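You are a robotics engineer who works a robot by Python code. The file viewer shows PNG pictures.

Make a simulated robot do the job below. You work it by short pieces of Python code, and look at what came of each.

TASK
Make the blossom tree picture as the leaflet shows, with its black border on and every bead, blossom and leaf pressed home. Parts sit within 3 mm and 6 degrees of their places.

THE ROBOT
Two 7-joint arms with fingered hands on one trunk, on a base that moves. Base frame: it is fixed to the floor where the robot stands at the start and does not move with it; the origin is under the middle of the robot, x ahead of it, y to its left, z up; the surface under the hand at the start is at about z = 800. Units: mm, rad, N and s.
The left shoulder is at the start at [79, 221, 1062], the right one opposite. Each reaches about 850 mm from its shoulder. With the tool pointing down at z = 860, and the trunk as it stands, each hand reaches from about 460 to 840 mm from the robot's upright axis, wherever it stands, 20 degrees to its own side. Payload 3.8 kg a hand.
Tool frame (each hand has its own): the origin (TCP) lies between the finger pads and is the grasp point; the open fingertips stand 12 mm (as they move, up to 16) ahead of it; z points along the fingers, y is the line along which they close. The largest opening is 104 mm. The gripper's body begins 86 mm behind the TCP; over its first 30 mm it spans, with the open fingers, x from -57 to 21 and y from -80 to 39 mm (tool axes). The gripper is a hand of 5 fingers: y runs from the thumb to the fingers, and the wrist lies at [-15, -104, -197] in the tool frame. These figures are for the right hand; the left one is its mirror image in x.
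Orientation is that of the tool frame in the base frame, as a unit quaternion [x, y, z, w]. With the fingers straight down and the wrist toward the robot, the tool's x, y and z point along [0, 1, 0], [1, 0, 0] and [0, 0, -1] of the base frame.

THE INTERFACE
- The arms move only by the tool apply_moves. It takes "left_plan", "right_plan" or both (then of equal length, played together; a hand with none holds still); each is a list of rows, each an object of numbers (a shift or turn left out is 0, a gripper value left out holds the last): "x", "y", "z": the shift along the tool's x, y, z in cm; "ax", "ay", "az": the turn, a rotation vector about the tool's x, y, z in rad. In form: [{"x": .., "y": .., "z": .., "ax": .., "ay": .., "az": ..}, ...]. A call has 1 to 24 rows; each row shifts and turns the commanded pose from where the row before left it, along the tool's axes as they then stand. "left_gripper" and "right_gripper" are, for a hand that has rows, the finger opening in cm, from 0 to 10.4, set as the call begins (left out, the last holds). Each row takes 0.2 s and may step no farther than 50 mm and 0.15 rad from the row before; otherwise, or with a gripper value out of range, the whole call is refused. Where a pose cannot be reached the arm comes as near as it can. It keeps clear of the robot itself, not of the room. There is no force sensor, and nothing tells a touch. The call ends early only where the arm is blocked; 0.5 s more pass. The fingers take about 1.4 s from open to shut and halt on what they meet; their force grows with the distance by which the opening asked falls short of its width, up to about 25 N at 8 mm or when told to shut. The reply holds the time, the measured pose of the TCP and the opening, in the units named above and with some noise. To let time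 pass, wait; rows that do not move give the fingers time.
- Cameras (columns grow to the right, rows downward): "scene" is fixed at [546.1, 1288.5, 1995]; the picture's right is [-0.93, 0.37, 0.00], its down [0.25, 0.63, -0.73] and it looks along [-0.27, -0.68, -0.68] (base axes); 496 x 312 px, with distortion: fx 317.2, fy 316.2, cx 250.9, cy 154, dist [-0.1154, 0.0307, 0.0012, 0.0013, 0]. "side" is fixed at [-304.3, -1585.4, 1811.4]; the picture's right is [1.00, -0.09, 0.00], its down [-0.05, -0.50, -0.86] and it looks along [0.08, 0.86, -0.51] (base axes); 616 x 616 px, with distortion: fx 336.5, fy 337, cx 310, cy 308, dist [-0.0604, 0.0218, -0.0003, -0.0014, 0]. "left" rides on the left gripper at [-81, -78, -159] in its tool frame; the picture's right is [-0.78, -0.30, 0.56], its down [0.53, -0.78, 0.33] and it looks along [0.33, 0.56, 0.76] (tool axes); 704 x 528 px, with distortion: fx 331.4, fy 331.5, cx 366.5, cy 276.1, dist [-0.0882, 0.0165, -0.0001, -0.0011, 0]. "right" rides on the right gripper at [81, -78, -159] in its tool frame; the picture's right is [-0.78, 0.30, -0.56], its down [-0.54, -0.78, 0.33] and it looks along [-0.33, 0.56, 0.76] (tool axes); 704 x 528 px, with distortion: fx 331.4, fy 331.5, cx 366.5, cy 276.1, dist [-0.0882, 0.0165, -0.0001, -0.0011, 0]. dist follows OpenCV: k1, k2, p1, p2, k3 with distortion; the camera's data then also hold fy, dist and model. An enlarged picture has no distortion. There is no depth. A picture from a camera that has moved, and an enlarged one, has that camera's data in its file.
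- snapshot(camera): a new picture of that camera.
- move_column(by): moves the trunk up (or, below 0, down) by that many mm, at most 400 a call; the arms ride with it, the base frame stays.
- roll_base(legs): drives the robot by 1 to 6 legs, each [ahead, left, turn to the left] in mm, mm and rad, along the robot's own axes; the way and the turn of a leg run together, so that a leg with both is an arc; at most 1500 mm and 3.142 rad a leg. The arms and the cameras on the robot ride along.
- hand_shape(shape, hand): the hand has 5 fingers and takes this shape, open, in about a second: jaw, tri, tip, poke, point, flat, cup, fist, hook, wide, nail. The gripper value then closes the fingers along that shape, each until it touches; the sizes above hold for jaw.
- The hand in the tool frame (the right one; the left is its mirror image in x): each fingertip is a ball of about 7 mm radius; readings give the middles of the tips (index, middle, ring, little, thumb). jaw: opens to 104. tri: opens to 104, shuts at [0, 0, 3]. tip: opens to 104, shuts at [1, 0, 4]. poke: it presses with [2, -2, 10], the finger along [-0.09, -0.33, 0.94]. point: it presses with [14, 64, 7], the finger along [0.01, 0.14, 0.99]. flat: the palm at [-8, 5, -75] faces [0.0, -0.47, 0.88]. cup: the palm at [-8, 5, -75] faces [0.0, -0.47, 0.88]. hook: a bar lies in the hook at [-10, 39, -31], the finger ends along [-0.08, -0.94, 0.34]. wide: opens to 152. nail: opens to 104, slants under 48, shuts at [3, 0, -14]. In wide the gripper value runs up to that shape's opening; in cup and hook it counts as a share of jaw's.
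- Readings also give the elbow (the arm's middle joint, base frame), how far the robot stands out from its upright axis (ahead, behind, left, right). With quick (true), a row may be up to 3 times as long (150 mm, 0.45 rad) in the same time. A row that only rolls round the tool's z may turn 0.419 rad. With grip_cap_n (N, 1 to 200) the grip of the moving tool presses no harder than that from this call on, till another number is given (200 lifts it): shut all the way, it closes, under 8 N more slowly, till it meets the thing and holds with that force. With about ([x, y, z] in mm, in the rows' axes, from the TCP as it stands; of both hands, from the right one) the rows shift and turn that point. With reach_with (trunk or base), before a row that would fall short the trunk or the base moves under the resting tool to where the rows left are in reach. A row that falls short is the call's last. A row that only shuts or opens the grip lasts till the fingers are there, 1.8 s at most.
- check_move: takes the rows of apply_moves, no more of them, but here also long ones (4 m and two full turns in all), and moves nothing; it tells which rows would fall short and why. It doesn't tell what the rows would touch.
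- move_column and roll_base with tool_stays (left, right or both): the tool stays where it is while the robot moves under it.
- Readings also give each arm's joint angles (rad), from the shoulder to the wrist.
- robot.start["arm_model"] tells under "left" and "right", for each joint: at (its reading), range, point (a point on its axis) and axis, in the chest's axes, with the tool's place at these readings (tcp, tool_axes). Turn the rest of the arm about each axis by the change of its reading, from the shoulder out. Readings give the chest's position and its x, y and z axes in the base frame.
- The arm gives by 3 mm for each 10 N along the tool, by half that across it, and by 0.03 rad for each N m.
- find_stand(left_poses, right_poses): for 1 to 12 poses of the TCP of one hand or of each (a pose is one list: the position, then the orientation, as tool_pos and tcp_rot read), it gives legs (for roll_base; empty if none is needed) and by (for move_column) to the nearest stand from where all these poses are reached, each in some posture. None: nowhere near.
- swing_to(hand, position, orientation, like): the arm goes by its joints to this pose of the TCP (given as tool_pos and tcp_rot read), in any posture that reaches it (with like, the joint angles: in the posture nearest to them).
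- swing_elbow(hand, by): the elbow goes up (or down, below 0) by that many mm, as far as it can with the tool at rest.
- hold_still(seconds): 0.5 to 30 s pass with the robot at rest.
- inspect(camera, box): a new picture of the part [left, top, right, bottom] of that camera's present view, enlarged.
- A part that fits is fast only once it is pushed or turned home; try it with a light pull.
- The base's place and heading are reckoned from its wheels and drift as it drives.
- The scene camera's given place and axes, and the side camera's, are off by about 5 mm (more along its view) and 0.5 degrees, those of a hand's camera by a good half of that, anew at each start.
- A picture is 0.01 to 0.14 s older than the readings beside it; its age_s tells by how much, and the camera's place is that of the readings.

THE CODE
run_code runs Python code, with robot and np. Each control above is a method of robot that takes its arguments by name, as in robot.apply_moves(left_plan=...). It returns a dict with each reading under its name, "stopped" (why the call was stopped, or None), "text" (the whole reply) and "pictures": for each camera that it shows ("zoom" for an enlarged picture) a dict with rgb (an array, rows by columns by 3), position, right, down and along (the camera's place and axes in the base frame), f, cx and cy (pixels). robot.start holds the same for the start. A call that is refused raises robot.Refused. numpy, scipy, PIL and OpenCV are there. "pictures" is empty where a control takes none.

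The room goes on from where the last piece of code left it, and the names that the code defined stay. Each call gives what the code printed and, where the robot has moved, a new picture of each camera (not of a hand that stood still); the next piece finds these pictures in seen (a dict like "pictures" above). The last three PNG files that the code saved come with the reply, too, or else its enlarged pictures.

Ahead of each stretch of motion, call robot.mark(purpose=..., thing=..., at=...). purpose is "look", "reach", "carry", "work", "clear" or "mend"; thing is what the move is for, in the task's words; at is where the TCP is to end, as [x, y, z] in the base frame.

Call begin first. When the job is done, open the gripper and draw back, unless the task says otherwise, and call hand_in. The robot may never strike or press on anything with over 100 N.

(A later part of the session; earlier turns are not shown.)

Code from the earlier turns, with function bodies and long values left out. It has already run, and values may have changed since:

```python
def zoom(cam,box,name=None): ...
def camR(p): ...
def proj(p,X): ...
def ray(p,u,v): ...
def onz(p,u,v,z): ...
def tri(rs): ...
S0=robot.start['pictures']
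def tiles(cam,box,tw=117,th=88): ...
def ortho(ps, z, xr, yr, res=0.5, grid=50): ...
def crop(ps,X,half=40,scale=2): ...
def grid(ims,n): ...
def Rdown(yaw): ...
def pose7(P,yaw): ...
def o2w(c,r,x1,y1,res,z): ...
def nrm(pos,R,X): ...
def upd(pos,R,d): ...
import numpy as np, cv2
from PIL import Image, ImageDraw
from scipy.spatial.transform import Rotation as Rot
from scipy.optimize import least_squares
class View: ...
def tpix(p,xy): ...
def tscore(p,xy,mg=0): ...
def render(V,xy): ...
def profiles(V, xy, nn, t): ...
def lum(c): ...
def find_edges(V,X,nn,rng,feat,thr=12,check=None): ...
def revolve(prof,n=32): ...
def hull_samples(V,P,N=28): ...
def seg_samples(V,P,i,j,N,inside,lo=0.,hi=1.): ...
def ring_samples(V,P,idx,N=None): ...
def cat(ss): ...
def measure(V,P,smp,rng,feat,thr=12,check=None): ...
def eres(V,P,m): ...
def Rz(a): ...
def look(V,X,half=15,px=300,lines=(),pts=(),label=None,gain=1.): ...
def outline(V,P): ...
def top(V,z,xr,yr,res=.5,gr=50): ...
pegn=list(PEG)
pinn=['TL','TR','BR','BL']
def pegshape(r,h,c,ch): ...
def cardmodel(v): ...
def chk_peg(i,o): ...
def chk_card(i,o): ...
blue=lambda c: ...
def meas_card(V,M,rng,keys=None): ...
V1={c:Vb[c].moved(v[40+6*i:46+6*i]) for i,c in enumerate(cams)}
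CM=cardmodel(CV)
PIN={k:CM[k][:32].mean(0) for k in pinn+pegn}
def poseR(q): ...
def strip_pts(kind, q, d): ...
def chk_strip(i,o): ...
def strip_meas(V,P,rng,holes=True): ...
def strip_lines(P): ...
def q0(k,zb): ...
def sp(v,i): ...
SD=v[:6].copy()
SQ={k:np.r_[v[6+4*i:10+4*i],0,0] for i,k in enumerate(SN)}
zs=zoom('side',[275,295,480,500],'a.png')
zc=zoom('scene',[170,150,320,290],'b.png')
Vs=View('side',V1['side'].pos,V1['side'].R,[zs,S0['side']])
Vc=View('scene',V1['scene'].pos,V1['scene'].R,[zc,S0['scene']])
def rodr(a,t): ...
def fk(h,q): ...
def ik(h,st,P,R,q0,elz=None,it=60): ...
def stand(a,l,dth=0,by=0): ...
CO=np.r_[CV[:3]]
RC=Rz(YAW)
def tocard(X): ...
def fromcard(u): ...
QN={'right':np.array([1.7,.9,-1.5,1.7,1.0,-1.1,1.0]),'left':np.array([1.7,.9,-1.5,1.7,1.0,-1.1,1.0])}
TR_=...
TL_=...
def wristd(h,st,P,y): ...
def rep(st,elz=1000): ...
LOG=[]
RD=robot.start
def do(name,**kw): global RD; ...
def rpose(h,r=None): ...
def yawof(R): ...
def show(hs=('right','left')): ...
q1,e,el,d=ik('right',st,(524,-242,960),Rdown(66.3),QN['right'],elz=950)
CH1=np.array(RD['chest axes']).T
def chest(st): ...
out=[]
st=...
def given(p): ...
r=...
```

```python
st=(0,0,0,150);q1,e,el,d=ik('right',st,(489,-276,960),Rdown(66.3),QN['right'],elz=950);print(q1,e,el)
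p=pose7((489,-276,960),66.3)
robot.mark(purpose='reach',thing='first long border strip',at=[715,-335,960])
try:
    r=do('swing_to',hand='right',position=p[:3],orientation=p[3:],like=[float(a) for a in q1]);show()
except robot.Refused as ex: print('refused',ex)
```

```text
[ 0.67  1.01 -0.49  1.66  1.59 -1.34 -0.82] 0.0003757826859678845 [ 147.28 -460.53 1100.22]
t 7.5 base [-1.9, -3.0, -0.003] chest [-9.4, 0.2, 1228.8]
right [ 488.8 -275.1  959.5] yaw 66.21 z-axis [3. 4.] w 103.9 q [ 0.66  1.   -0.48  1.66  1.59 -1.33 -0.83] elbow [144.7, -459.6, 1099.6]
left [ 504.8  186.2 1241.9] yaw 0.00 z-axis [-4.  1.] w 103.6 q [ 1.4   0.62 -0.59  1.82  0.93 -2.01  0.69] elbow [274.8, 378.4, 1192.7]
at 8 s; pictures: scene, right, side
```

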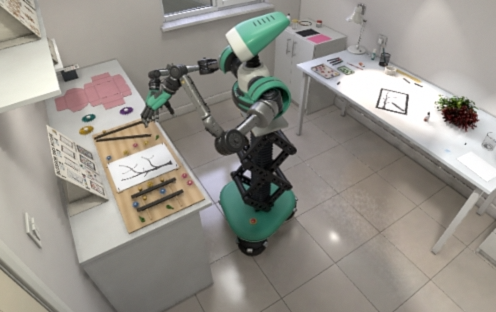

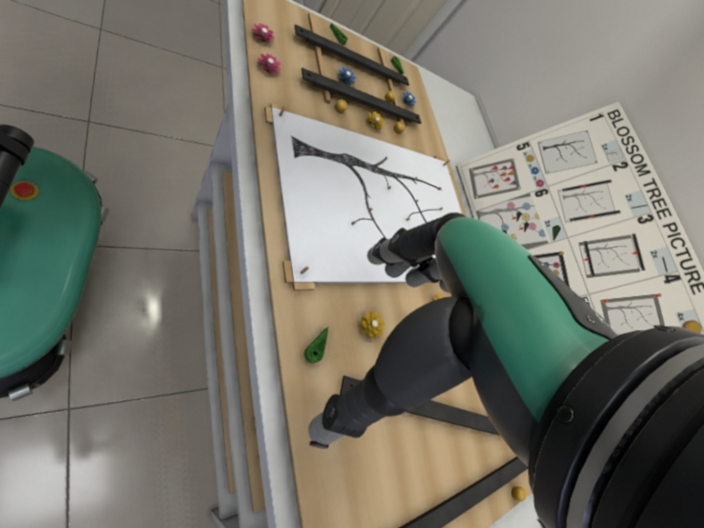

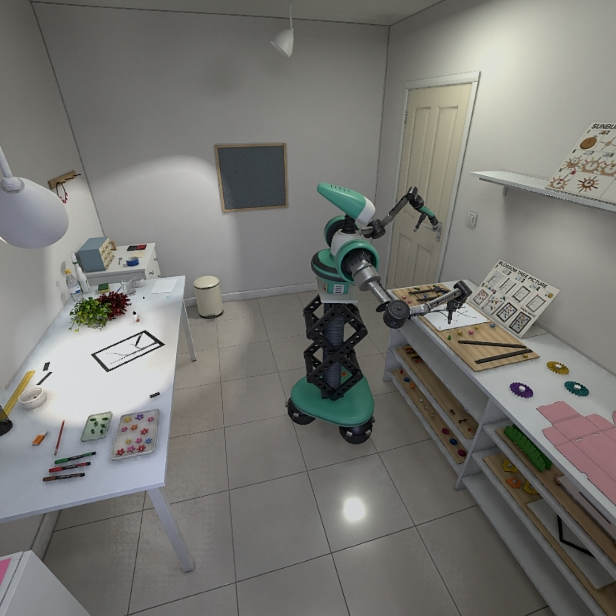

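```python
SIZE={'left':(704,528),'right':(704,528),'side':(616,616),'scene':(496,312)}
def snap(cam):
    return robot.snapshot(camera=cam)['pictures'][cam]
def add_tiles(V,pts,mag=6,margin=10):
    p0=S0[V.cam];W,H=SIZE[V.cam];tw,th=int(W/mag)+1,int(H/mag)+1
    pts=np.atleast_2d(np.array(pts,float));pts=pts[V.depth(pts)>30]
    xy=V.n(pts);uv=tpix(p0,xy);ok=(np.abs(xy).max(1)<1.4)&(uv[:,0]>2)&(uv[:,0]<W-2)&(uv[:,1]>2)&(uv[:,1]<H-2);uv=uv[ok]
    n=0
    while len(uv):
        best=None
        for a in uv:
            for b in uv:
                x0,y0=a[0]-margin,b[1]-margin
                s=(uv[:,0]>=x0+margin-1e-6)&(uv[:,0]<=x0+tw-margin)&(uv[:,1]>=y0+margin-1e-6)&(uv[:,1]<=y0+th-margin)
                if best is None or s.sum()>best.sum(): best=s
        c=(uv[best].min(0)+uv[best].max(0))/2
        x0=np.clip(c[0]-tw/2,0,W-tw);y0=np.clip(c[1]-th/2,0,H-th)
        V.tiles.append(zoom(V.cam,[x0,y0,x0+tw,y0+th]));uv=uv[~best];n+=1
    return n
STRIPS=dict(SQ)     # strips at rest, as landmarks
FREE=set(pinn+pegn) # bare pins and pegs
def card_edge_pts():
    P=CM['card'];return [P[i]*(1-t)+P[(i+1)%4]*t for i in range(4) for t in (.3,.7)]
def lm_meas(V,rng,strips=True,keys=None):
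    out=[]
    ks=[k for k in (keys if keys is not None else list(FREE)+['card'])]
    for k,m in meas_card(V,CM,rng,ks).items():
        if len(m[0])>=6: out.append((k,CM[k],m))
    if strips:
        for k,q in STRIPS.items():
            P=strip_pts(k[0],q,SD);m=strip_meas(V,P,rng)
            if len(m[0])>=6: out.append((k,P,m[:5]+(m[5]*.5,)))
    return out
def localize(V,rngs=(5,2.5,1.2,.6),sp=3.,sr=5.,strips=False,verbose=True,keys=None):
    d=np.zeros(6)
    for rng in rngs:
        ms=lm_meas(V.moved(d),rng,strips,keys)
        def res(d):
            W=V.moved(d);return np.concatenate([d[:3]/sp,d[3:]/sr]+[eres(W,P,m) for k,P,m in ms])
        s=least_squares(res,d,loss='soft_l1' if rng>1.5 else 'cauchy',f_scale=max(1,rng));d=s.x
    cov=np.linalg.inv(s.jac.T@s.jac);W=V.moved(d);W.cov=cov;W.ms=ms
    if verbose: print(V.cam,'loc d',d,'sd',np.sqrt(np.diag(cov)),'n',len(s.fun),'med %.2f'%np.median(np.abs(s.fun[6:])),{k:len(m[0]) for k,P,m in ms})
    return W
def rel(p,V):
    # true camera in the given camera's axes
    Rg=camR(p);return Rg@(V.pos-p['position']),Rg@V.R.T
def apply_rel(cam,p,t,Q):
    Rg=camR(p);return View(cam,p['position']+Rg.T@t,(Rg.T@Q).T,[p])
REL={h:rel(S0[h],V1[h]) for h in ('left','right')}
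CAL=[(h,0,robot.start,S0[h],V1[h]) for h in ('left','right')]
for h in ('right','left'):
    p=snap(h);V=apply_rel(h,p,*REL[h])
    n=add_tiles(V,[PIN[k] for k in FREE]+card_edge_pts(),mag=5)
    V=localize(V);CAL.append((h,0,RD,p,V))
    t,Q=rel(p,V);print(n,t,Rot.from_matrix(Q).as_rotvec()*1e3,'| start',REL[h][0],Rot.from_matrix(REL[h][1]).as_rotvec()*1e3)
Image.fromarray(look(CAL[2][4],CO,200,600,[(outline(CAL[2][4],CM[k]),(255,0,0)) for k in CM])).save('a.png')
```

```text
right loc d [ 3.12 -1.66 -3.05  2.13  1.51 -0.33] sd [0.06 0.08 0.14 0.3  0.2  0.09] n 358 med 0.34 {'g4': 27, 'l2': 26, 'l3': 26, 'g3': 22, 'g5': 22, 'g2': 15, 'g8': 19, 'BR': 28, 'BL': 16, 'TL': 16, 'g1': 21, 'l1': 26, 'card': 88}
5 [ 2.53  2.5  -5.  ] [-0.98  1.11  0.46] | start [ 1.57 -0.61 -8.34] [-2.49  2.02 -1.48]
left loc d [ 0.26  0.41  1.1   1.2  -3.33 -0.61] sd [0.25 0.23 0.2  0.41 0.44 0.1 ] n 416 med 0.23 {'g4': 26, 'l2': 26, 'TR': 23, 'l3': 27, 'g3': 16, 'g5': 12, 'g9': 25, 'g2': 7, 'g6': 15, 'g8': 13, 'BL': 28, 'TL': 23, 'g7': 26, 'g1': 18, 'l1': 26, 'card': 99}
5 [ 1.46 -3.07  4.86] [ 1.56 -3.53 -3.75] | start [ 2.46 -2.73  5.42] [-1.01 -1.02 -3.76]
at 8 s; pictures: a.png
```

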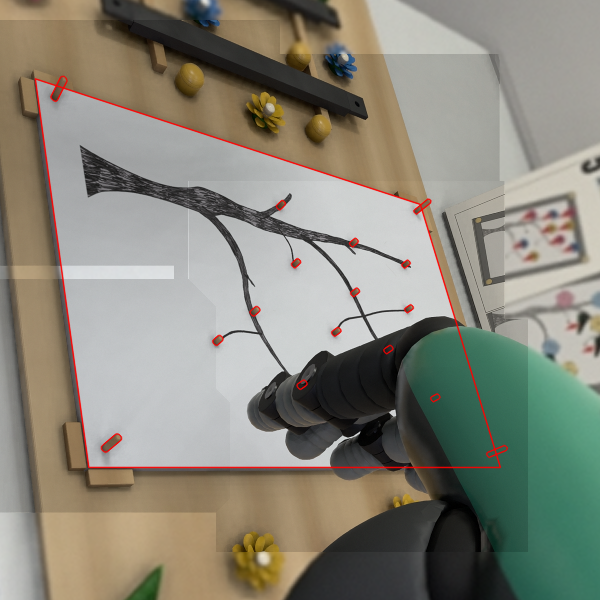

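```python
robot.mark(purpose='reach',thing='first long border strip',at=[715,-335,960])
r=do('roll_base',legs=[[170,-165,0.178]]);show()
r=do('hand_shape',shape='tri',hand='right');print(r['text'])
```

```text
t 10.0 base [192.2, -144.9, 0.191] chest [178.4, -153.2, 1228.4]
right [ 723.  -329.8  959. ] yaw 76.90 z-axis [2. 4.] w 103.9 q [ 0.66  1.   -0.48  1.66  1.58 -1.33 -0.83] elbow [416.9, -576.2, 1096.2]
left [ 652.   126.9 1241.2] yaw 10.71 z-axis [-4.  1.] w 103.6 q [ 1.4   0.62 -0.59  1.81  0.93 -2.01  0.69] elbow [388.7, 270.1, 1193.9]
clock: 10.9
left_tool_pos: [650.1, 127.9, 1241.8]
left_tcp_rot: [0.638, 0.77, -0.002, -0.001]
left_width: 103.6
left_shape: jaw
left_fingertips: [[-5.4, 57.5, 2.6], [11.2, 58.9, 3.6], [27.6, 60.7, 0.6], [43.7, 57.0, -19.2], [0.0, -59.2, 2.8]]
left_joint angles: [1.398, 0.618, -0.586, 1.815, 0.929, -2.011, 0.693]
left_elbow: [388.6, 271.8, 1193.7]
right_tool_pos: [721.1, -328.2, 959.3]
right_tcp_rot: [0.114, 0.993, 0.002, 0.002]
right_width: 102.1
right_shape: tri
right_fingertips: [[8.5, 58.2, 3.6], [-9.5, 58.4, 3.8], [-24.3, -7.1, -53.8], [-37.4, -9.3, -57.3], [-0.1, -58.8, 1.3]]
right_joint angles: [0.661, 0.998, -0.482, 1.655, 1.585, -1.333, -0.827]
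right_elbow: [417.9, -573.4, 1100.0]
trunk travel left (down, up): [-300.0, 157.0]
robot x, y, heading: [191.9, -144.7, 0.191]
stands out: [581.0, 364.0, 456.0, 534.0]
chest position: [178.6, -151.1, 1229.1]
chest axes: [[0.9804, 0.1859, -0.0661], [-0.1863, 0.9825, 0.0], [0.0649, 0.0123, 0.9978]]
at 11 s; pictures: scene, right, left, side
```

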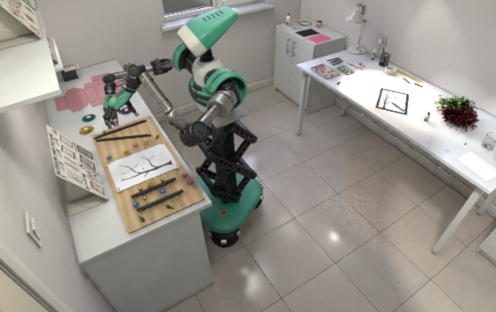

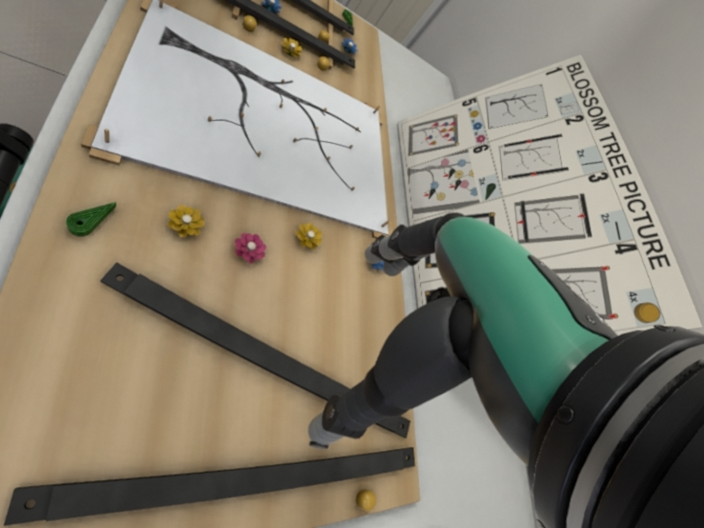

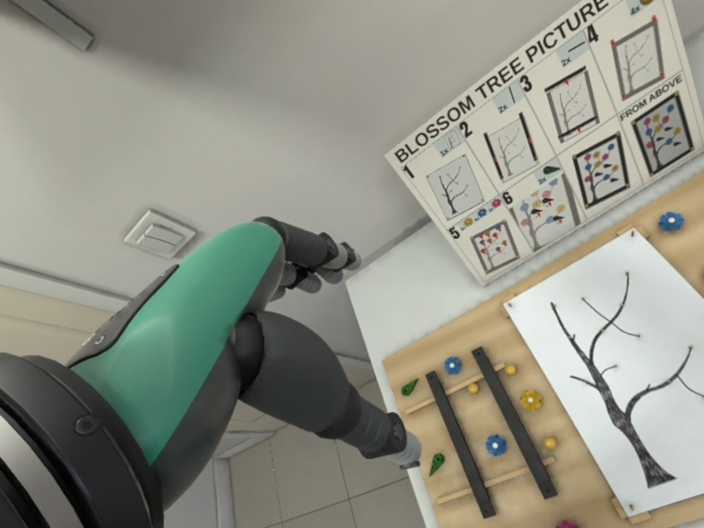

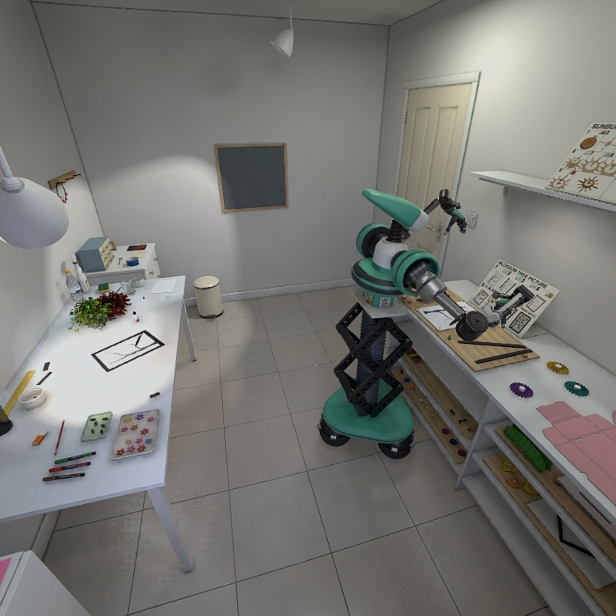

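```python
VN={}
for h in ('right','left'):
    p=snap(h);V=apply_rel(h,p,*REL[h]);V=localize(V,rngs=(9,5,2.5),sp=8,sr=10)
    n=add_tiles(V,[PIN[k] for k in FREE]+card_edge_pts(),mag=5)
    V=localize(V,rngs=(2.5,1.2,.6),sp=8,sr=10);CAL.append((h,1,RD,p,V));VN[h]=V
    t,Q=rel(p,V);print(n,t,Rot.from_matrix(Q).as_rotvec()*1e3,V.pos-p['position'])
V=VN['right']
add_tiles(V,[strip_pts('L',SQ[k],SD)[i] for k in ('L1','L2') for i in (120,122)]+[SQ[k][:3] for k in ('L1','L2')],margin=25)
def fit_strip(kind,q,Vs,rngs=(2,1,.6),pri=(5,5,5,50,10,10),verbose=True):
    q0=np.array(q,float);q=q0.copy();pri=np.array(pri,float)
    for rng in rngs:
        P=strip_pts(kind,q,SD);ms=[strip_meas(V,P,rng*(1.5 if V.cam in('side','scene') else 1)) for V in Vs]
        def res(q):
            P=strip_pts(kind,q,SD);return np.concatenate([(q-q0)/pri]+[eres(V,P,m) for V,m in zip(Vs,ms)])
        s=least_squares(res,q,loss='soft_l1' if rng>1.5 else 'cauchy',f_scale=max(1,rng));q=s.x
    if verbose: print('strip',q,'sd',np.sqrt(np.diag(np.linalg.inv(s.jac.T@s.jac))),[len(m[0]) for m in ms],'med %.2f'%np.median(np.abs(s.fun[6:])))
    return q,ms
for k in ('L1','L2'):
    print(SQ[k]);fit_strip('L',SQ[k],[V],pri=(5,5,.01,50,.01,.01));fit_strip('L',SQ[k],[V,V1['side'],V1['scene'],V1['right']])
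def fixed(cam,pts,margin=12):
    V=View(cam,V1[cam].pos,V1[cam].R,[]);add_tiles(V,pts,6,margin);return V
P,R=rpose('right');tips=[P+R@np.array(RD['right_fingertips'][i]) for i in (0,1,4)]
Vs1=fixed('side',tips);Vc1=fixed('scene',tips);add_tiles(V,[given(V.tiles[0]).pos*0+V.pos+V.R.T@camR(V.tiles[0])@(t-V.tiles[0]['position']) for t in tips],margin=25)
ims=[look(W,t,25,400,gain=1.6,label=W.cam) for t in (tips[0],tips[2]) for W in (V,Vs1,Vc1)]
grid(ims,3).save('a.png')
```

```text
right loc d [ 0.47 -4.5  -0.53 -3.97  0.74 -8.15] sd [0.29 0.18 0.26 0.62 0.58 0.43] n 423 med 0.49 {'l2': 24, 'TR': 15, 'l3': 26, 'g3': 23, 'g5': 21, 'g9': 27, 'g2': 15, 'g6': 20, 'g8': 23, 'BR': 28, 'BL': 11, 'g7': 22, 'g1': 19, 'l1': 23, 'card': 120}
right loc d [-0.49 -0.23 -1.29  2.36  0.36 -0.05] sd [0.07 0.05 0.07 0.18 0.15 0.1 ] n 476 med 0.41 {'g4': 27, 'l2': 25, 'TR': 20, 'l3': 26, 'g3': 24, 'g5': 18, 'g9': 25, 'g2': 19, 'g6': 22, 'g8': 14, 'BR': 28, 'BL': 13, 'TL': 13, 'g7': 27, 'g1': 22, 'l1': 27, 'card': 120}
5 [ 0.02  4.14 -9.19] [-8.29  3.23  4.51] [-2.72 -7.94  5.59]
left loc d [  3.85  -1.19   1.53   2.46   2.64 -11.26] sd [1.06 1.42 0.28 2.43 1.75 0.33] n 366 med 0.59 {'l2': 23, 'TR': 25, 'g3': 25, 'g5': 21, 'g9': 24, 'g2': 21, 'g6': 21, 'g8': 20, 'BL': 28, 'g7': 28, 'g1': 22, 'l1': 20, 'card': 82}
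left loc d [-2.45  0.43  0.17 -0.14 -4.43  0.93] sd [0.27 0.33 0.07 0.57 0.45 0.09] n 361 med 0.22 {'g4': 26, 'l2': 26, 'TR': 28, 'g3': 13, 'g5': 9, 'g9': 24, 'g6': 14, 'g8': 8, 'BL': 28, 'TL': 28, 'g7': 26, 'g1': 16, 'l1': 26, 'card': 83}
5 [ 1.94 -4.79  4.46] [ 5.85 -0.32  4.47] [ 6.   -1.47 -2.91]
[ 727.25 -334.19  808.56 -235.82    0.      0.  ]
strip [ 727.05 -334.27  808.97 -236.2    -0.      0.  ] sd [0.01 0.01 0.03 0.1  0.01 0.01] [153] med 0.34
strip [ 727.04 -334.15  808.69 -236.13    0.09    9.99] sd [0.02 0.02 0.03 0.11 0.27 4.13] [151, 144, 119, 111] med 0.56
[ 736.   -430.3   808.66  178.84    0.      0.  ]
strip [ 735.87 -430.71  809.    178.13   -0.     -0.  ] sd [0.01 0.01 0.03 0.07 0.01 0.01] [172] med 0.35
strip [ 735.84 -430.74  808.93  178.28   -0.81   -5.84] sd [0.02 0.01 0.03 0.08 0.28 2.69] [172, 143, 97, 25] med 0.47
at 11 s; pictures: a.png
```

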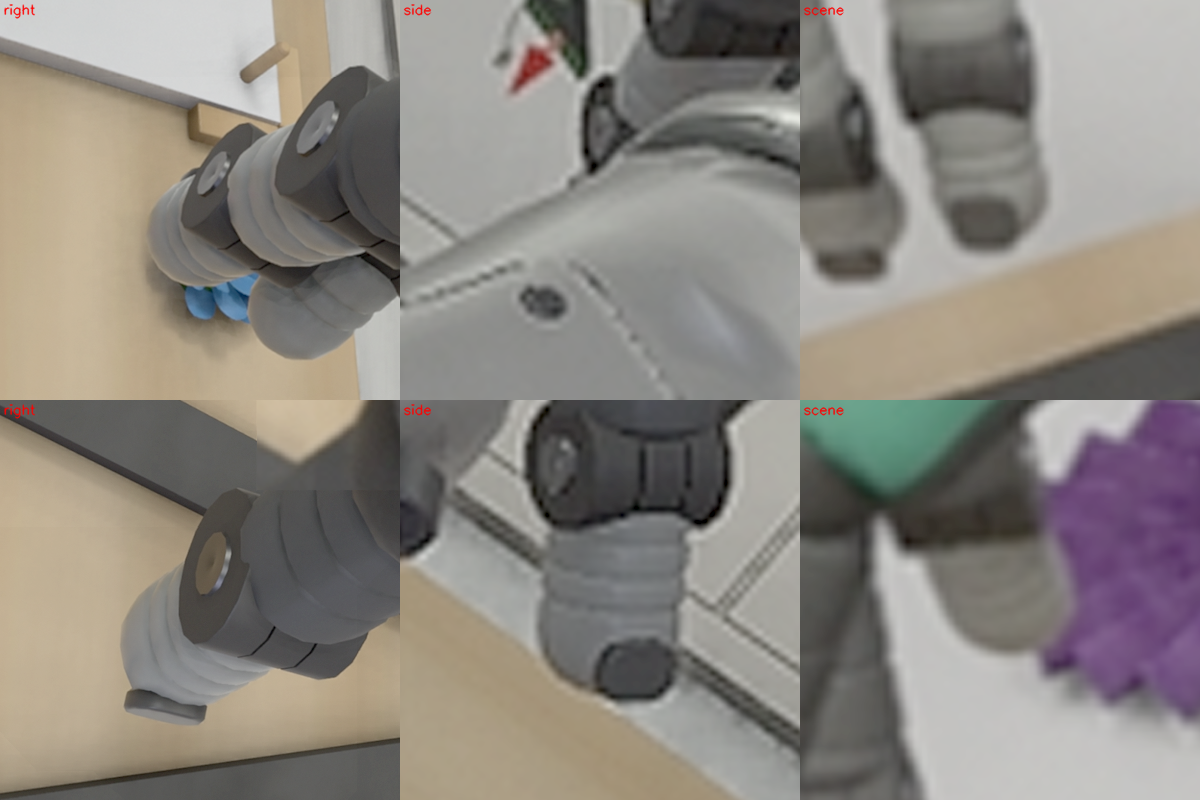

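```python
def sphere_ring(V,c,r,n=48):
    d=c-V.pos;D=np.linalg.norm(d);d/=D
    e1=V.R[0]-d*(V.R[0]@d);e1/=np.linalg.norm(e1);e2=np.cross(d,e1)
    a=np.arange(n)*2*np.pi/n
    return c-d*r*r/D+r*np.sqrt(1-r*r/D/D)*(np.outer(np.cos(a),e1)+np.outer(np.sin(a),e2))
def sph_meas(V,c,r,arcs,rng,feat):
    P=sphere_ring(V,c,r);a,b,w,nn=ring_samples(V,P,np.arange(48));ang=(a+.5)*7.5
    k=np.zeros(48,bool)
    for lo,hi in arcs: k|=((ang-lo)%360)<=(hi-lo)
    return measure(V,P,(a[k],b[k],w[k],nn[k]),rng,feat,6)
def croppt(W,t,u,v,half=25,px=400): 
    s=half/W.depth(t);return W.n(t)+np.array([u,v])/(px-1)*2*s-s
red=lambda c:c[...,0]
thumb=tri([V.ray(croppt(V,tips[2],180,245)),Vs1.ray(croppt(Vs1,tips[2],208,228)),Vc1.ray(croppt(Vc1,tips[2],205,190))]);print(thumb)
index=tri([V.ray(croppt(V,tips[0],197,235)),Vc1.ray(croppt(Vc1,tips[0],187,190))]);print(index)
mid=tri([V.ray(croppt(V,tips[0],298,312)),Vc1.ray(croppt(Vc1,tips[0],45,222))]);print(mid)
spec={'thumb':(thumb[0],8.,[(V,[(150,215)],red),(V,[(50,75)],red),(Vs1,[(120,200),(-20,10)],lambda c:c[...,0]-c[...,2]*.5),(Vc1,[(40,170)],lum)]),
 'index':(index[0],7.3,[(V,[(100,200)],red),(Vc1,[(-10,45),(135,180)],lum)]),
 'mid':(mid[0],7.3,[(V,[(50,170)],red),(Vc1,[(-10,45)],lum)])}
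ims=[];TIPW={}
for k,(c,r_,L) in spec.items():
    x=np.r_[c,r_]
    for rng in (1.5,1,.6):
        ms=[sph_meas(W,x[:3],x[3],arcs,rng,f) for W,arcs,f in L]
        s=least_squares(lambda x:np.concatenate([[(x[3]-r_)/.5]]+[eres(W,sphere_ring(W,x[:3],x[3]),m) for (W,_,_),m in zip(L,ms)]),x,loss='soft_l1');x=s.x
    TIPW[k]=x;print(k,x,'in cam',V.R@(x[:3]-V.pos))
    for (W,_,_),m in zip(L,ms):
        Pq=sphere_ring(W,x[:3],x[3]);ims.append(look(W,x[:3],14,280,[(np.r_[Pq,Pq[:1]],(255,0,0))],[(m[4],(0,255,0))],k,1.6))
grid(ims,4).save('a.png')
print(np.linalg.norm(TIPW['thumb'][:3]-TIPW['index'][:3]),np.linalg.norm(TIPW['mid'][:3]-TIPW['index'][:3]),np.array(tips))
```

```text
(array([ 706.98, -390.27,  956.21]), [0.5481141319044321, 0.5484691157840096, 0.41416447438745685])
(array([ 727.29, -273.82,  954.73]), [0.25962260229840295, 0.2596226022982431])
(array([ 744.94, -276.88,  952.67]), [0.020320540104501735, 0.02032054010454165])
thumb [ 707.54 -390.21  955.75    7.82] in cam [-22.62  80.25 169.52]
index [ 727.14 -273.26  955.26    6.71] in cam [  5.43 -15.92 232.94]
mid [ 744.31 -276.94  953.99    6.74] in cam [ 18.44  -6.45 240.08]
118.57522146803846 17.605888106803135 [[ 726.03 -269.58  955.93]
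 [ 743.6  -273.46  955.79]
 [ 707.88 -385.49  957.74]]
at 11 s; pictures: a.png
```

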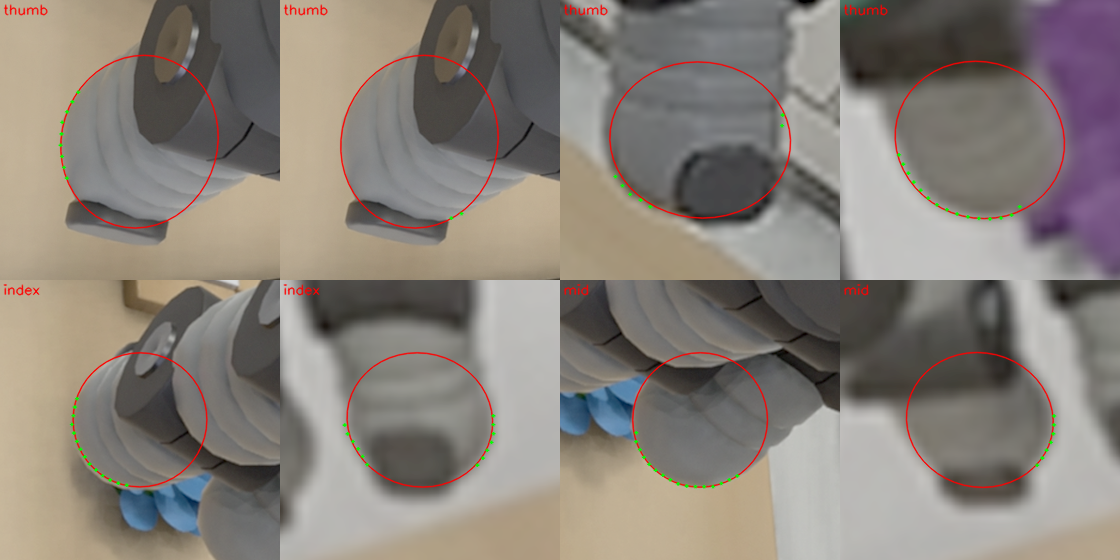

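```python
Mr=np.array([[-777,296,-556],[-534,-776,334],[-333,557,761]])/1000.;Ml=np.array([[-777,-296,556],[534,-776,334],[333,557,761]])/1000.
def orth(M): U,_,Vt=np.linalg.svd(M);return U@Vt
NOM={'right':(np.array([81,-77.5,-159.]),orth(Mr)),'left':(np.array([-81,-77.5,-159.]),orth(Ml))}
TIPCAL=[('right',V.R@(TIPW[k][:3]-V.pos),np.array(t)) for k,t in (('index',[8.3,58.5,3.4]),('mid',[-9.3,58.7,3.9]),('thumb',[0,-59.4,1.6]))]
def mount(h,d): return NOM[h][0]+d[:3],NOM[h][1]@Rot.from_rotvec(d[3:]*1e-3).as_matrix().T
def toolof(V,X=None):
    t,Mc=X or HE[V.cam];R=V.R.T@Mc;return V.pos-R@t,R
BC=np.array([650,-50,0.])
def b2w(P,R,b): Q=Rz(b[3]*1e-3);return Q@(P-BC)+BC+b[:3],Q@R
def calib(verbose=True):
    global HE,BW,CX
    def un(x): return {'right':mount('right',x[:6]),'left':mount('left',x[6:12])},[x[12:16],np.r_[x[16:18],x[14],x[18]]]
    def res(x):
        X,B=un(x);out=[x[:12]/np.tile([4,4,4,5,5,5],2),x[12:16]/3,x[16:]/15]
        for h,ep,r,p,V in CAL:
            P,R=toolof(V,X[h]);Pr,Rr=b2w(*rpose(h,r),B[ep])
            Rg=camR(p).T@NOM[h][1];Pg,Rg=b2w(p['position']-Rg@NOM[h][0],Rg,B[ep])
            out+=[(P-Pr)/1.,(P-Pg)/1.,Rot.from_matrix(R@Rg.T).as_rotvec()*1e3/1.6]
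        for h,c,t in TIPCAL: out.append((X[h][0]+X[h][1].T@c-t)/.6)
        return np.concatenate(out)
    s=least_squares(res,np.zeros(19),loss='soft_l1',f_scale=2);X,B=un(s.x);HE=X;BW=B[1];CX=s.x
    if verbose: print('HE',s.x[:6],s.x[6:12],'B',s.x[12:],'rms %.2f'%np.sqrt(np.mean(s.fun[19:]**2)),'\nsd',np.sqrt(np.diag(np.linalg.inv(s.jac.T@s.jac))))
calib()
def tilt(R): return (R[:2,2]*1000).round(1)
for h,ep,r,p,W in CAL:
    P,R=toolof(W);Pr,Rr=rpose(h,r);print(h,ep,P,'%.2f'%yawof(R),tilt(R),'| read',Pr,'%.2f'%yawof(Rr),tilt(Rr))
for h,c,t in TIPCAL: print(HE[h][0]+HE[h][1].T@c,t)
```

```text
HE [ 1.14 -7.15 -7.21  1.63 -2.12  1.63] [-1.06  1.28  1.75 -2.79  0.04 -2.17] B [ 3.41  0.83 -1.73  0.99  2.96 -2.05 -8.35] rms 0.68 
sd [0.43 0.41 0.4  1.   0.95 2.21 0.72 0.98 0.73 1.02 0.95 2.26 0.66 0.63 0.58 2.13 0.85 0.73 2.35]
left 0 [ 508.09  187.15 1090.13] 0.09 [-1.3  2. ] | read [ 505.1  185.4 1092.5] 0.00 [ 1.4 -1.4]
right 0 [ 485.33 -218.74 1103.36] 0.03 [-1.6 -2. ] | read [ 481.4 -219.6 1105.8] -0.00 [-1.4 -1.4]
right 0 [ 492.74 -275.02  957.44] 66.24 [2.9 3.7] | read [ 488.8 -275.1  959.5] 66.21 [2.8 3.5]
left 0 [ 507.85  186.92 1240.16] 0.05 [-4.7  2.2] | read [ 504.8  186.2 1241.9] 0.00 [-4.2  1.4]
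right 1 [ 721.49 -332.21  957.96] 76.47 [3.9 1.5] | read [ 721.1 -328.2  959.3] 76.90 [4.4 3.5]
left 1 [ 654.    125.66 1241.  ] 10.30 [-5.1  1.7] | read [ 650.1  127.9 1241.8] 10.71 [-4.1 -1.8]
[ 8.31 58.62  2.81] [ 8.3 58.5  3.4]
[-9.25 59.06  4.14] [-9.3 58.7  3.9]
[ -0.   -59.66   2.07] [  0.  -59.4   1.6]
at 11 s; pictures: none, as the robot has not moved
```

```python
ACT={h:toolof(VN[h]) for h in VN};CMD={h:(ACT[h][0].copy(),ACT[h][1].copy()) for h in VN}
def camof(h,P,R):
    t,Mc=HE[h];return View(h,P+R@t,Mc@R.T)
def wrap(a): return (a+180)%360-180
def plan(h,wps,n=None,smooth=2.):
    """wps: (P, yaw deg or R, speed mm/row). returns list of world poses"""
    P0,R0=ACT[h];pts=[np.r_[P0,yawof(R0)]];T=[0];Rend=None
    for P,y,v in wps:
        if np.ndim(y)==2: Rend=y;y=pts[-1][3]+wrap(yawof(y)-pts[-1][3])
        else: Rend=None
        q=np.r_[P,y];
        if abs(q[3]-pts[-1][3])>270: q[3]=pts[-1][3]+wrap(q[3]-pts[-1][3])
        T.append(T[-1]+max(np.linalg.norm(q[:3]-pts[-1][:3])/v,abs(q[3]-pts[-1][3])/8.2,1e-3));pts.append(q)
    pts=np.array(pts);T=np.array(T)
    sm=min(smooth,T[-1]);N=max(1,int(np.ceil(T[-1]+sm-1e-6)));N=max(N,n or 0)
    k=(T[-1]+sm)/N
    t0=Rot.from_matrix(R0@Rdown(pts[0,3]).T).as_rotvec();t1=Rot.from_matrix(Rend@Rdown(pts[-1,3]).T).as_rotvec() if Rend is not None else np.zeros(3)
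    out=[]
    for i in range(1,N+1):
        ts=i*k-np.linspace(0,sm,41);q=np.array([np.interp(ts,T,pts[:,j]).mean() for j in range(4)])
        f=i/N;out.append((q[:3],Rot.from_rotvec(t0*(1-f)+t1*f).as_matrix()@Rdown(q[3])))
    return out
def rows_of(h,poses):
    P,R=ACT[h];rows=[]
    for P1,R1 in poses:
        d=R.T@(P1-P)/10;a=Rot.from_matrix(R.T@R1).as_rotvec()
        rows.append(dict(zip(['x','y','z','ax','ay','az'],[round(float(x),5) for x in np.r_[d,a]])));P,R=P1,R1
    return rows
def go(right=None,left=None,rg=None,lg=None,cap=None,check=True,smooth=2.,quiet=False):
    W={h:w for h,w in (('right',right),('left',left)) if w is not None}
    ps={h:(plan(h,w,smooth=smooth) if w else [ACT[h]]) for h,w in W.items()};N=max(len(p) for p in ps.values())
    for h in ps: ps[h]=ps[h]+[ps[h][-1]]*(N-len(ps[h]))
    rows={h:rows_of(h,ps[h]) for h in ps}
    for i in range(0,N,24):
        kw={h+'_plan':rows[h][i:i+24] for h in rows}
        if check and N>3:
            t=robot.check_move(**kw)['text']
            if 'short' in t: print(t);raise RuntimeError('would fall short')
        if i==0:
            if rg is not None: kw['right_gripper']=rg/10
            if lg is not None: kw['left_gripper']=lg/10
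            if cap is not None: kw['grip_cap_n']=cap
        r=do('apply_moves',**kw)
        for h in rows:
            P,R=CMD[h]
            for w in rows[h][i:i+24]:
                P=P+R@np.array([w['x'],w['y'],w['z']])*10;R=R@Rot.from_rotvec([w['ax'],w['ay'],w['az']]).as_matrix()
            CMD[h]=(P,R);ACT[h]=ps[h][min(i+23,N-1)]
        if r['stopped']: raise RuntimeError('stopped')
    if not quiet:
        for h in rows:
            P,R=b2w(*rpose(h),BW);print(h,N,'rows t',r['clock'],'read-aim',(P-ACT[h][0]).round(1),'w',r[h+'_width'],'elbow',r[h+'_elbow'],'tips',[r[h+'_fingertips'][i] for i in (0,1,4)])
    return r
for P,y in [((600,235,960),-80),((600,215,940),-80),((610,200,960),-80),((600,240,900),-80)]:
    W=camof('left',np.array(P,float),Rdown(y));print(P,{k:tpix(S0['left'],W.n(PIN[k]+[0,0,20])).round(0) for k in pinn})
W=camof('right',np.r_[(PIN['TL']+PIN['BL'])[:2]/2,845],Rdown(100.2));print({k:tpix(S0['right'],W.n(PIN[k]+[0,0,20])).round(0) for k in pinn})
print(robot.check_move(left_plan=rows_of('left',plan('left',[((600,235,960),-80,40)])))['text'])
```

```text
(600, 235, 960) {'TL': array([289., 296.]), 'TR': array([269., 193.]), 'BR': array([421.,  59.]), 'BL': array([504., 139.])}
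(600, 215, 940) {'TL': array([278., 306.]), 'TR': array([259., 196.]), 'BR': array([418.,  54.]), 'BL': array([506., 139.])}
(610, 200, 960) {'TL': array([296., 318.]), 'TR': array([273., 206.]), 'BR': array([434.,  67.]), 'BL': array([527., 157.])}
(600, 240, 900) {'TL': array([252., 278.]), 'TR': array([240., 172.]), 'BR': array([400.,  20.]), 'BL': array([485.,  93.])}
{'TL': array([504., 424.]), 'TR': array([469., 898.]), 'BR': array([-41149.,  25982.]), 'BL': array([104., 182.])}
every row is in reach
left fingertips at the last pose, as now bent (base frame): [[600.0, 177.0, 958.0], [617.0, 179.0, 957.0], [634.0, 181.0, 961.0], [648.0, 187.0, 980.0], [585.0, 293.0, 959.0]]
at 11 s; pictures: scene, side
```

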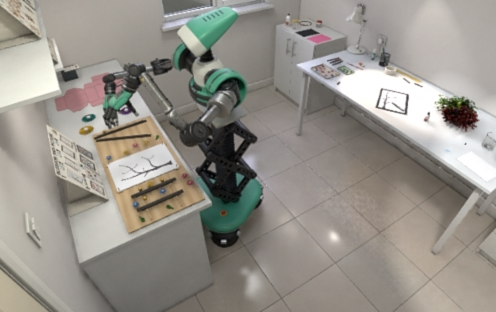

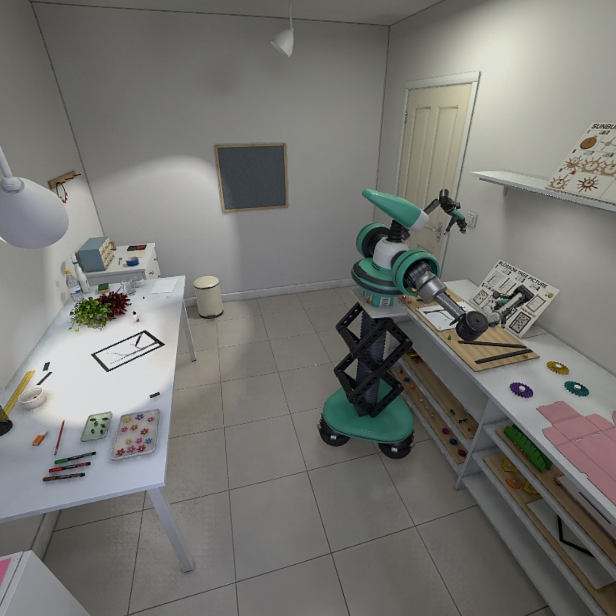

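```python
for P,y in [((640,220,960),-30),((640,220,960),-40),((660,210,950),-40),((680,210,950),-45),((650,200,980),-35)]:
    W=camof('left',np.array(P,float),Rdown(y));print(P,y,W.pos.round(0),{k:tpix(S0['left'],W.n(PIN[k]+[0,0,20])).round(0) for k in pinn})
```

```text
(640, 220, 960) -30 [ 533.  187. 1117.] {'TL': array([408., 197.]), 'TR': array([472.,  50.]), 'BR': array([925., -47.]), 'BL': array([820., 256.])}
(640, 220, 960) -40 [ 529.  206. 1117.] {'TL': array([383., 212.]), 'TR': array([424.,  73.]), 'BR': array([752., -22.]), 'BL': array([761., 204.])}
(660, 210, 950) -40 [ 549.  196. 1107.] {'TL': array([388., 218.]), 'TR': array([430.,  71.]), 'BR': array([798., -39.]), 'BL': array([811., 214.])}
(680, 210, 950) -45 [ 568.  206. 1107.] {'TL': array([392., 227.]), 'TR': array([421.,  80.]), 'BR': array([770., -43.]), 'BL': array([828., 190.])}
(650, 200, 980) -35 [ 541.  176. 1137.] {'TL': array([402., 229.]), 'TR': array([453.,  84.]), 'BR': array([815.,  17.]), 'BL': array([787., 271.])}
at 11 s; pictures: none, as the robot has not moved
```

```python
SQ['L1']=np.array([727.05,-334.2,808.7,-236.2,0,0]);SQ['L2']=np.array([735.87,-430.7,808.7,178.2,0,0]);STRIPS=dict(SQ)
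robot.mark(purpose='reach',thing='first long border strip',at=[727,-334,845])
do('hand_shape',shape='tri',hand='left')
yL1=np.degrees(SQ['L1'][3]*1e-3)+90
go(right=[((727.05,-334.2,845),yL1,25)],left=[((640,220,960),-30,40)],rg=34,lg=34);show()
```

```text
right 10 rows t 14.3 read-aim [-1.   2.5 -0.2] w 34.1 elbow [412.0, -549.5, 1063.8] tips [[9.1, 23.4, 4.1], [-9.0, 23.9, 4.2], [0.6, -26.0, 3.2]]
left 10 rows t 14.3 read-aim [ 1.2  0.6 -0.5] w 34.7 elbow [229.7, 339.2, 1116.0] tips [[-8.8, 24.7, 3.8], [8.1, 24.1, 4.3], [-0.1, -25.3, 3.8]]
t 14.3 base [191.9, -144.7, 0.191] chest [178.9, -151.2, 1228.7]
right [ 725.4 -329.   846.5] yaw 76.90 z-axis [2. 4.] w 34.1 q [ 0.55  0.89 -0.54  1.48  1.51 -1.18 -1.01] elbow [412.0, -549.5, 1063.8]
left [636.  222.5 961.2] yaw -29.59 z-axis [ 3. -1.] w 34.7 q [ 0.65  1.09 -0.54  1.78  1.38 -1.11 -0.29] elbow [229.7, 339.2, 1116.0]
at 14 s; pictures: scene, right, left, side
```

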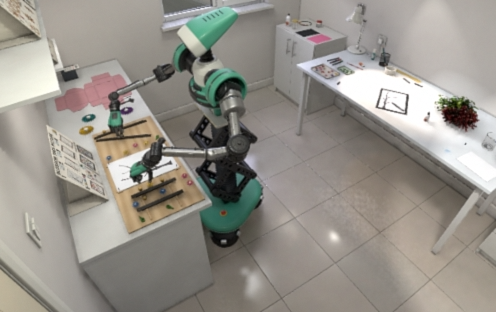

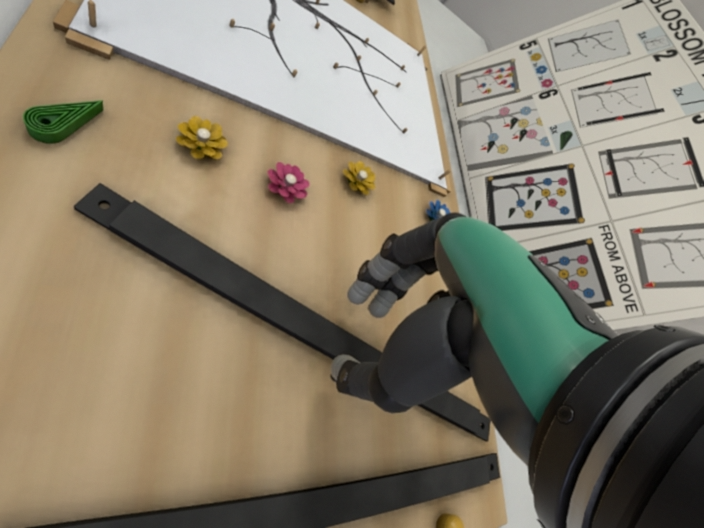

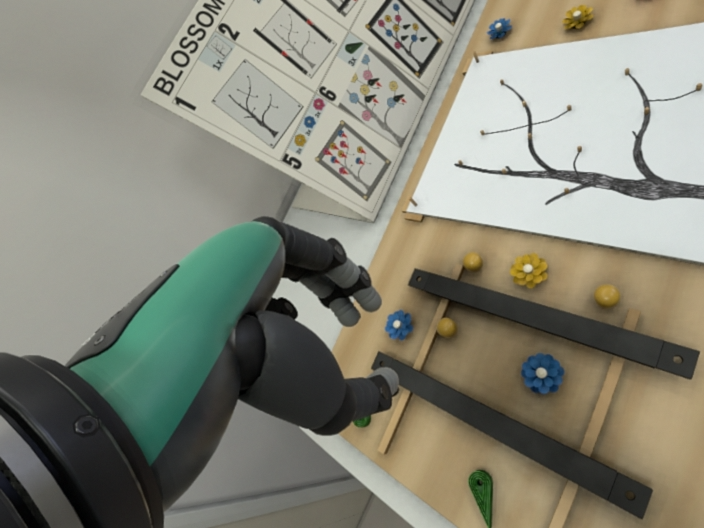

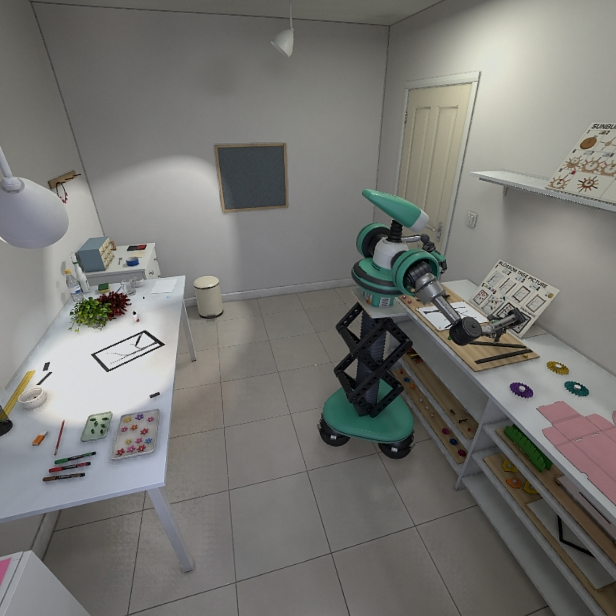

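```python
def locate(h,extra=(),mag=4,strips=True,rngs=(4,2,1,.6),cal=True,update=True,keys=None,sp=2.,sr=4.):
    V=camof(h,*ACT[h]);p=snap(h);V.tiles=[p]
    pts=[PIN[k] for k in FREE]+card_edge_pts()
    if strips:
        for k,q in STRIPS.items():
            P=strip_pts(k[0],q,SD);pts+=[P[120],P[122],q[:3]]
    n=add_tiles(V,pts,mag=mag,margin=12)
    if len(extra): n+=add_tiles(V,extra,6,margin=22)
    V=localize(V,rngs=rngs,sp=sp,sr=sr,strips=strips,keys=keys,verbose=False)
    P,R=toolof(V);sd=np.sqrt(np.diag(V.cov))
    print(h,'tool',P,'yaw %.2f'%yawof(R),'tilt',tilt(R),'| -aim',(P-ACT[h][0]).round(2),(Rot.from_matrix(R@ACT[h][1].T).as_rotvec()*1e3).round(1),'| -cmd',(P-CMD[h][0]).round(2),(Rot.from_matrix(R@CMD[h][1].T).as_rotvec()*1e3).round(1),'| sd %.2f %.2f'%(sd[:3].max(),sd[3:].max()),'n',sum(len(m[0]) for k,_,m in V.ms),'med %.2f'%np.median(np.abs(np.concatenate([eres(V,P_,m) for k,P_,m in V.ms]))),'tiles',n)
    if update: ACT[h]=(P,R)
    if cal: CAL.append((h,1,RD,p,V))
    VN[h]=V;return V
def tipsw(h):
    P,R=ACT[h];return [P+R@np.array(RD[h+'_fingertips'][i]) for i in (0,1,4)]
Vr=locate('right',tipsw('right'));Vl=locate('left',tipsw('left'))
ims=[]
for h,W in (('right',Vr),('left',Vl)):
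    for t,r_ in zip(tipsw(h),(6.8,6.8,7.9)):
        Pq=sphere_ring(W,t,r_);ims.append(look(W,t,14,330,[(np.r_[Pq,Pq[:1]],(255,0,0))],gain=1.6))
grid(ims,3).save('a.png')
```

```text
right tool [ 727.14 -332.6   843.27] yaw 76.49 tilt [3.3 1.8] | -aim [ 0.09  1.6  -1.73] [ 1.8 -3.3  0.3] | -cmd [ 0.09  1.6  -1.73] [ 1.8 -3.3  0.3] | sd 0.06 0.17 n 657 med 0.43 tiles 10
left tool [640.22 220.78 959.57] yaw -30.00 tilt [2.1 2.6] | -aim [ 0.22  0.78 -0.43] [ 2.6 -2.1 -0. ] | -cmd [ 0.22  0.78 -0.43] [ 2.6 -2.1  0. ] | sd 0.07 0.20 n 691 med 0.22 tiles 9
at 14 s; pictures: a.png
```

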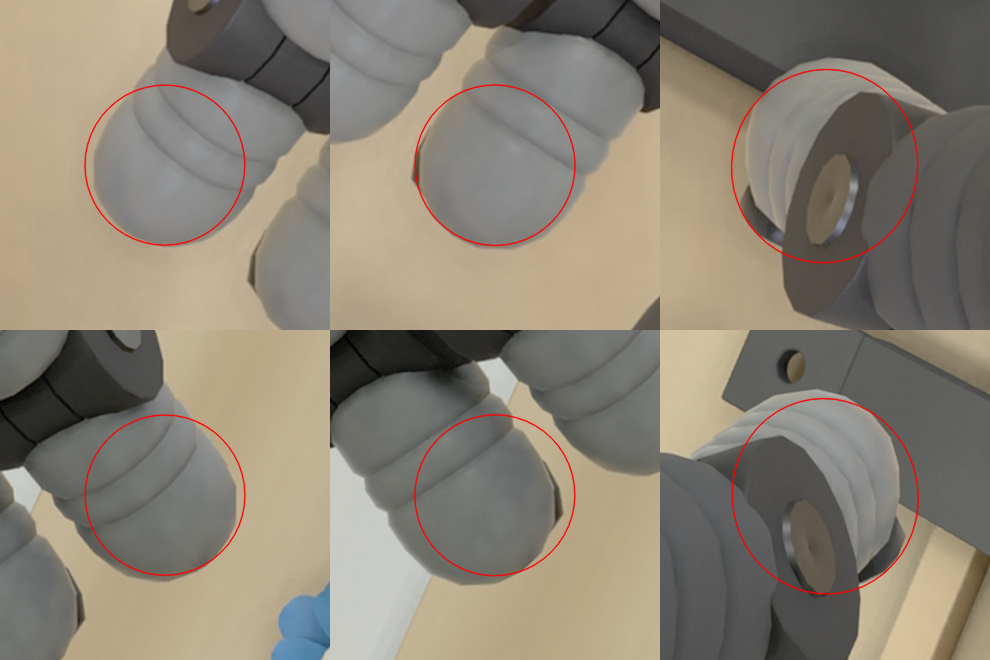

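```python
robot.mark(purpose='reach',thing='first long border strip',at=[727,-334,821])
go(right=[((727.05,-334.2,821.2),yL1,10)])
Vr=locate('right',tipsw('right'))
Vc1=fixed('scene',tipsw('right')+tipsw('left'));Vs1=fixed('side',tipsw('right'))
ims=[look(W,ACT['right'][0]-[0,0,5],40,400,[(sphere_ring(W,t,r_),(255,0,0)) for t,r_ in zip(tipsw('right'),(6.8,6.8,7.9))],gain=1.6) for W in (Vr,Vs1,Vc1)]
ims.append(look(Vc1,ACT['left'][0]-[0,0,5],40,400,[(sphere_ring(Vc1,t,r_),(255,0,0)) for t,r_ in zip(tipsw('left'),(6.8,6.8,7.9))],gain=1.6))
grid(ims,2).save('a.png')
```

```text
right 5 rows t 15.6 read-aim [-0.3 -1.9 -0. ] w 34.1 elbow [411.6, -548.3, 1059.4] tips [[9.1, 23.4, 4.1], [-9.0, 23.9, 4.2], [0.6, -26.0, 3.2]]
right tool [ 727.26 -335.89  821.12] yaw 76.50 tilt [-5.1 -0.3] | -aim [ 0.21 -1.69 -0.08] [-0.3  5.1  0.5] | -cmd [ 0.38 -0.05 -1.82] [1.5 1.8 0.9] | sd 0.06 0.19 n 534 med 0.31 tiles 9
at 16 s; pictures: scene, right, side, a.png
```

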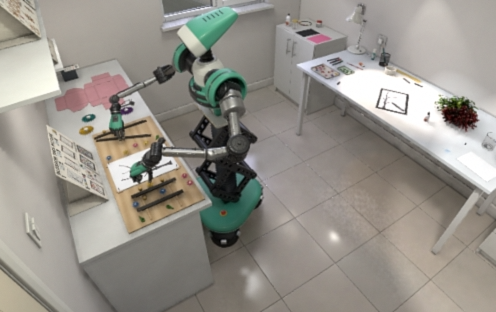

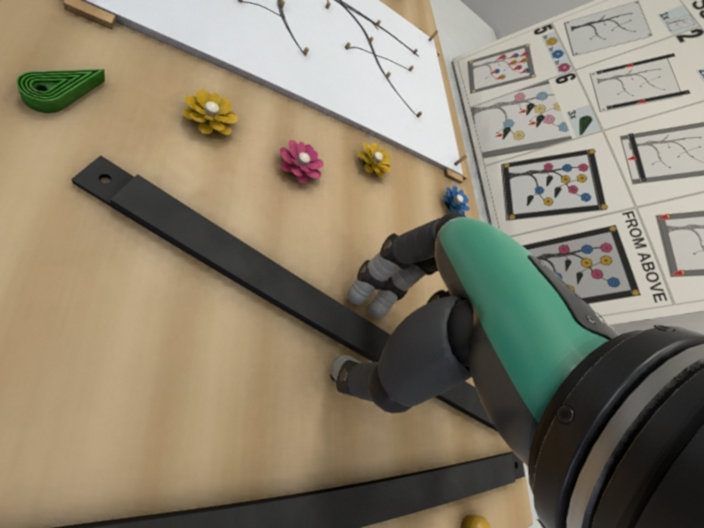

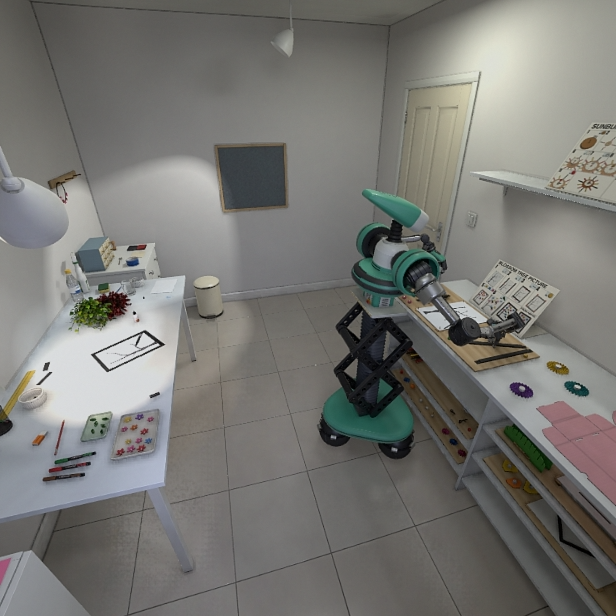

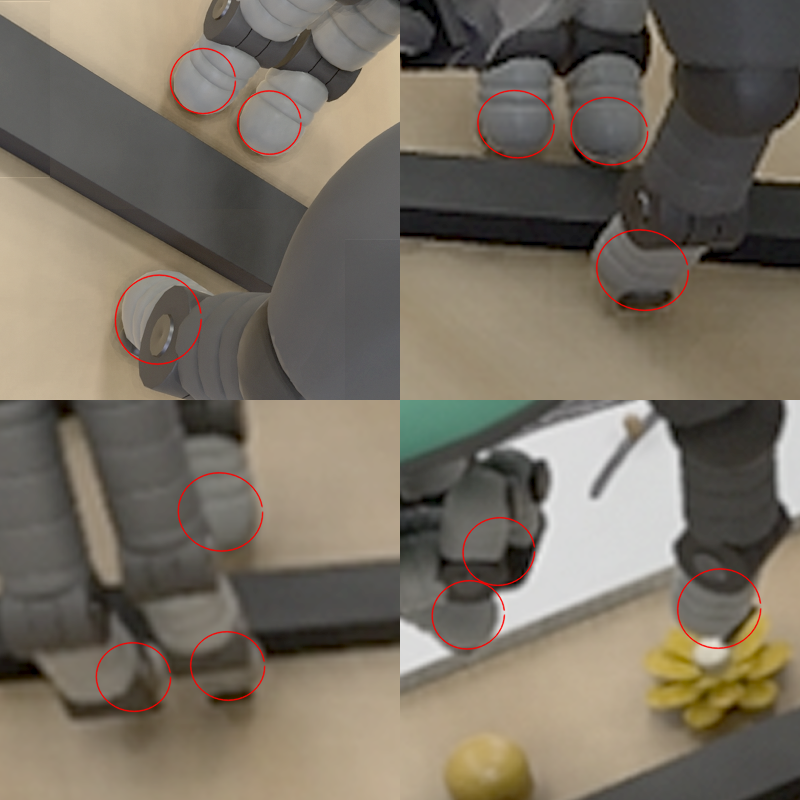

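```python
P,R=ACT['right']
go(right=[(P+[0,0.8,-0.7],R,2),(P+[0,0.8,-0.7],R,2)],rg=0,cap=16)
def held_pts(kind,q): 
    P=strip_pts(kind,q,SD);return [P[120],P[122]]+[P[120]*(1-t)+P[122]*t for t in (.15,.7,.85)]
del STRIPS['L1']
Vr=locate('right',held_pts('L',SQ['L1']))
q,ms=fit_strip('L',SQ['L1'],[Vr],rngs=(3,2,1,.6))
Vs1=fixed('side',held_pts('L',q));Vc1=fixed('scene',held_pts('L',q))
q,ms=fit_strip('L',q,[Vr,Vs1,Vc1])
P=strip_pts('L',q,SD)
ims=[look(W,X,30,330,strip_lines(P),[(m[4],(0,255,0))],gain=1.6) for X in (P[122],q[:3],P[120]) for W,m in zip((Vr,Vs1,Vc1),ms)]
grid(ims,3).save('a.png')
```

```text
right 2 rows t 17.1 read-aim [-0.2  1.7  4.2] w 13.4 elbow [411.6, -548.3, 1059.4] tips [[9.1, 13.8, 4.3], [-9.2, 13.2, 4.2], [0.0, -16.0, 3.0]]
right tool [ 726.67 -334.83  822.51] yaw 76.50 tilt [-3.1 -1. ] | -aim [-0.6   0.26  2.1 ] [-0.7 -2.   0.1] | -cmd [-0.22  0.21  0.27] [ 0.8 -0.2  1. ] | sd 0.07 0.19 n 441 med 0.40 tiles 9
strip [ 726.02 -336.69  808.9  -244.57   -0.96    4.85] sd [0.1  0.09 0.15 0.6  1.31 4.02] [108] med 0.31
strip [ 726.06 -336.49  808.5  -243.48    1.28    8.08] sd [0.03 0.03 0.04 0.21 0.42 3.63] [106, 101, 115] med 0.41
at 17 s; pictures: scene, right, side, a.png
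```

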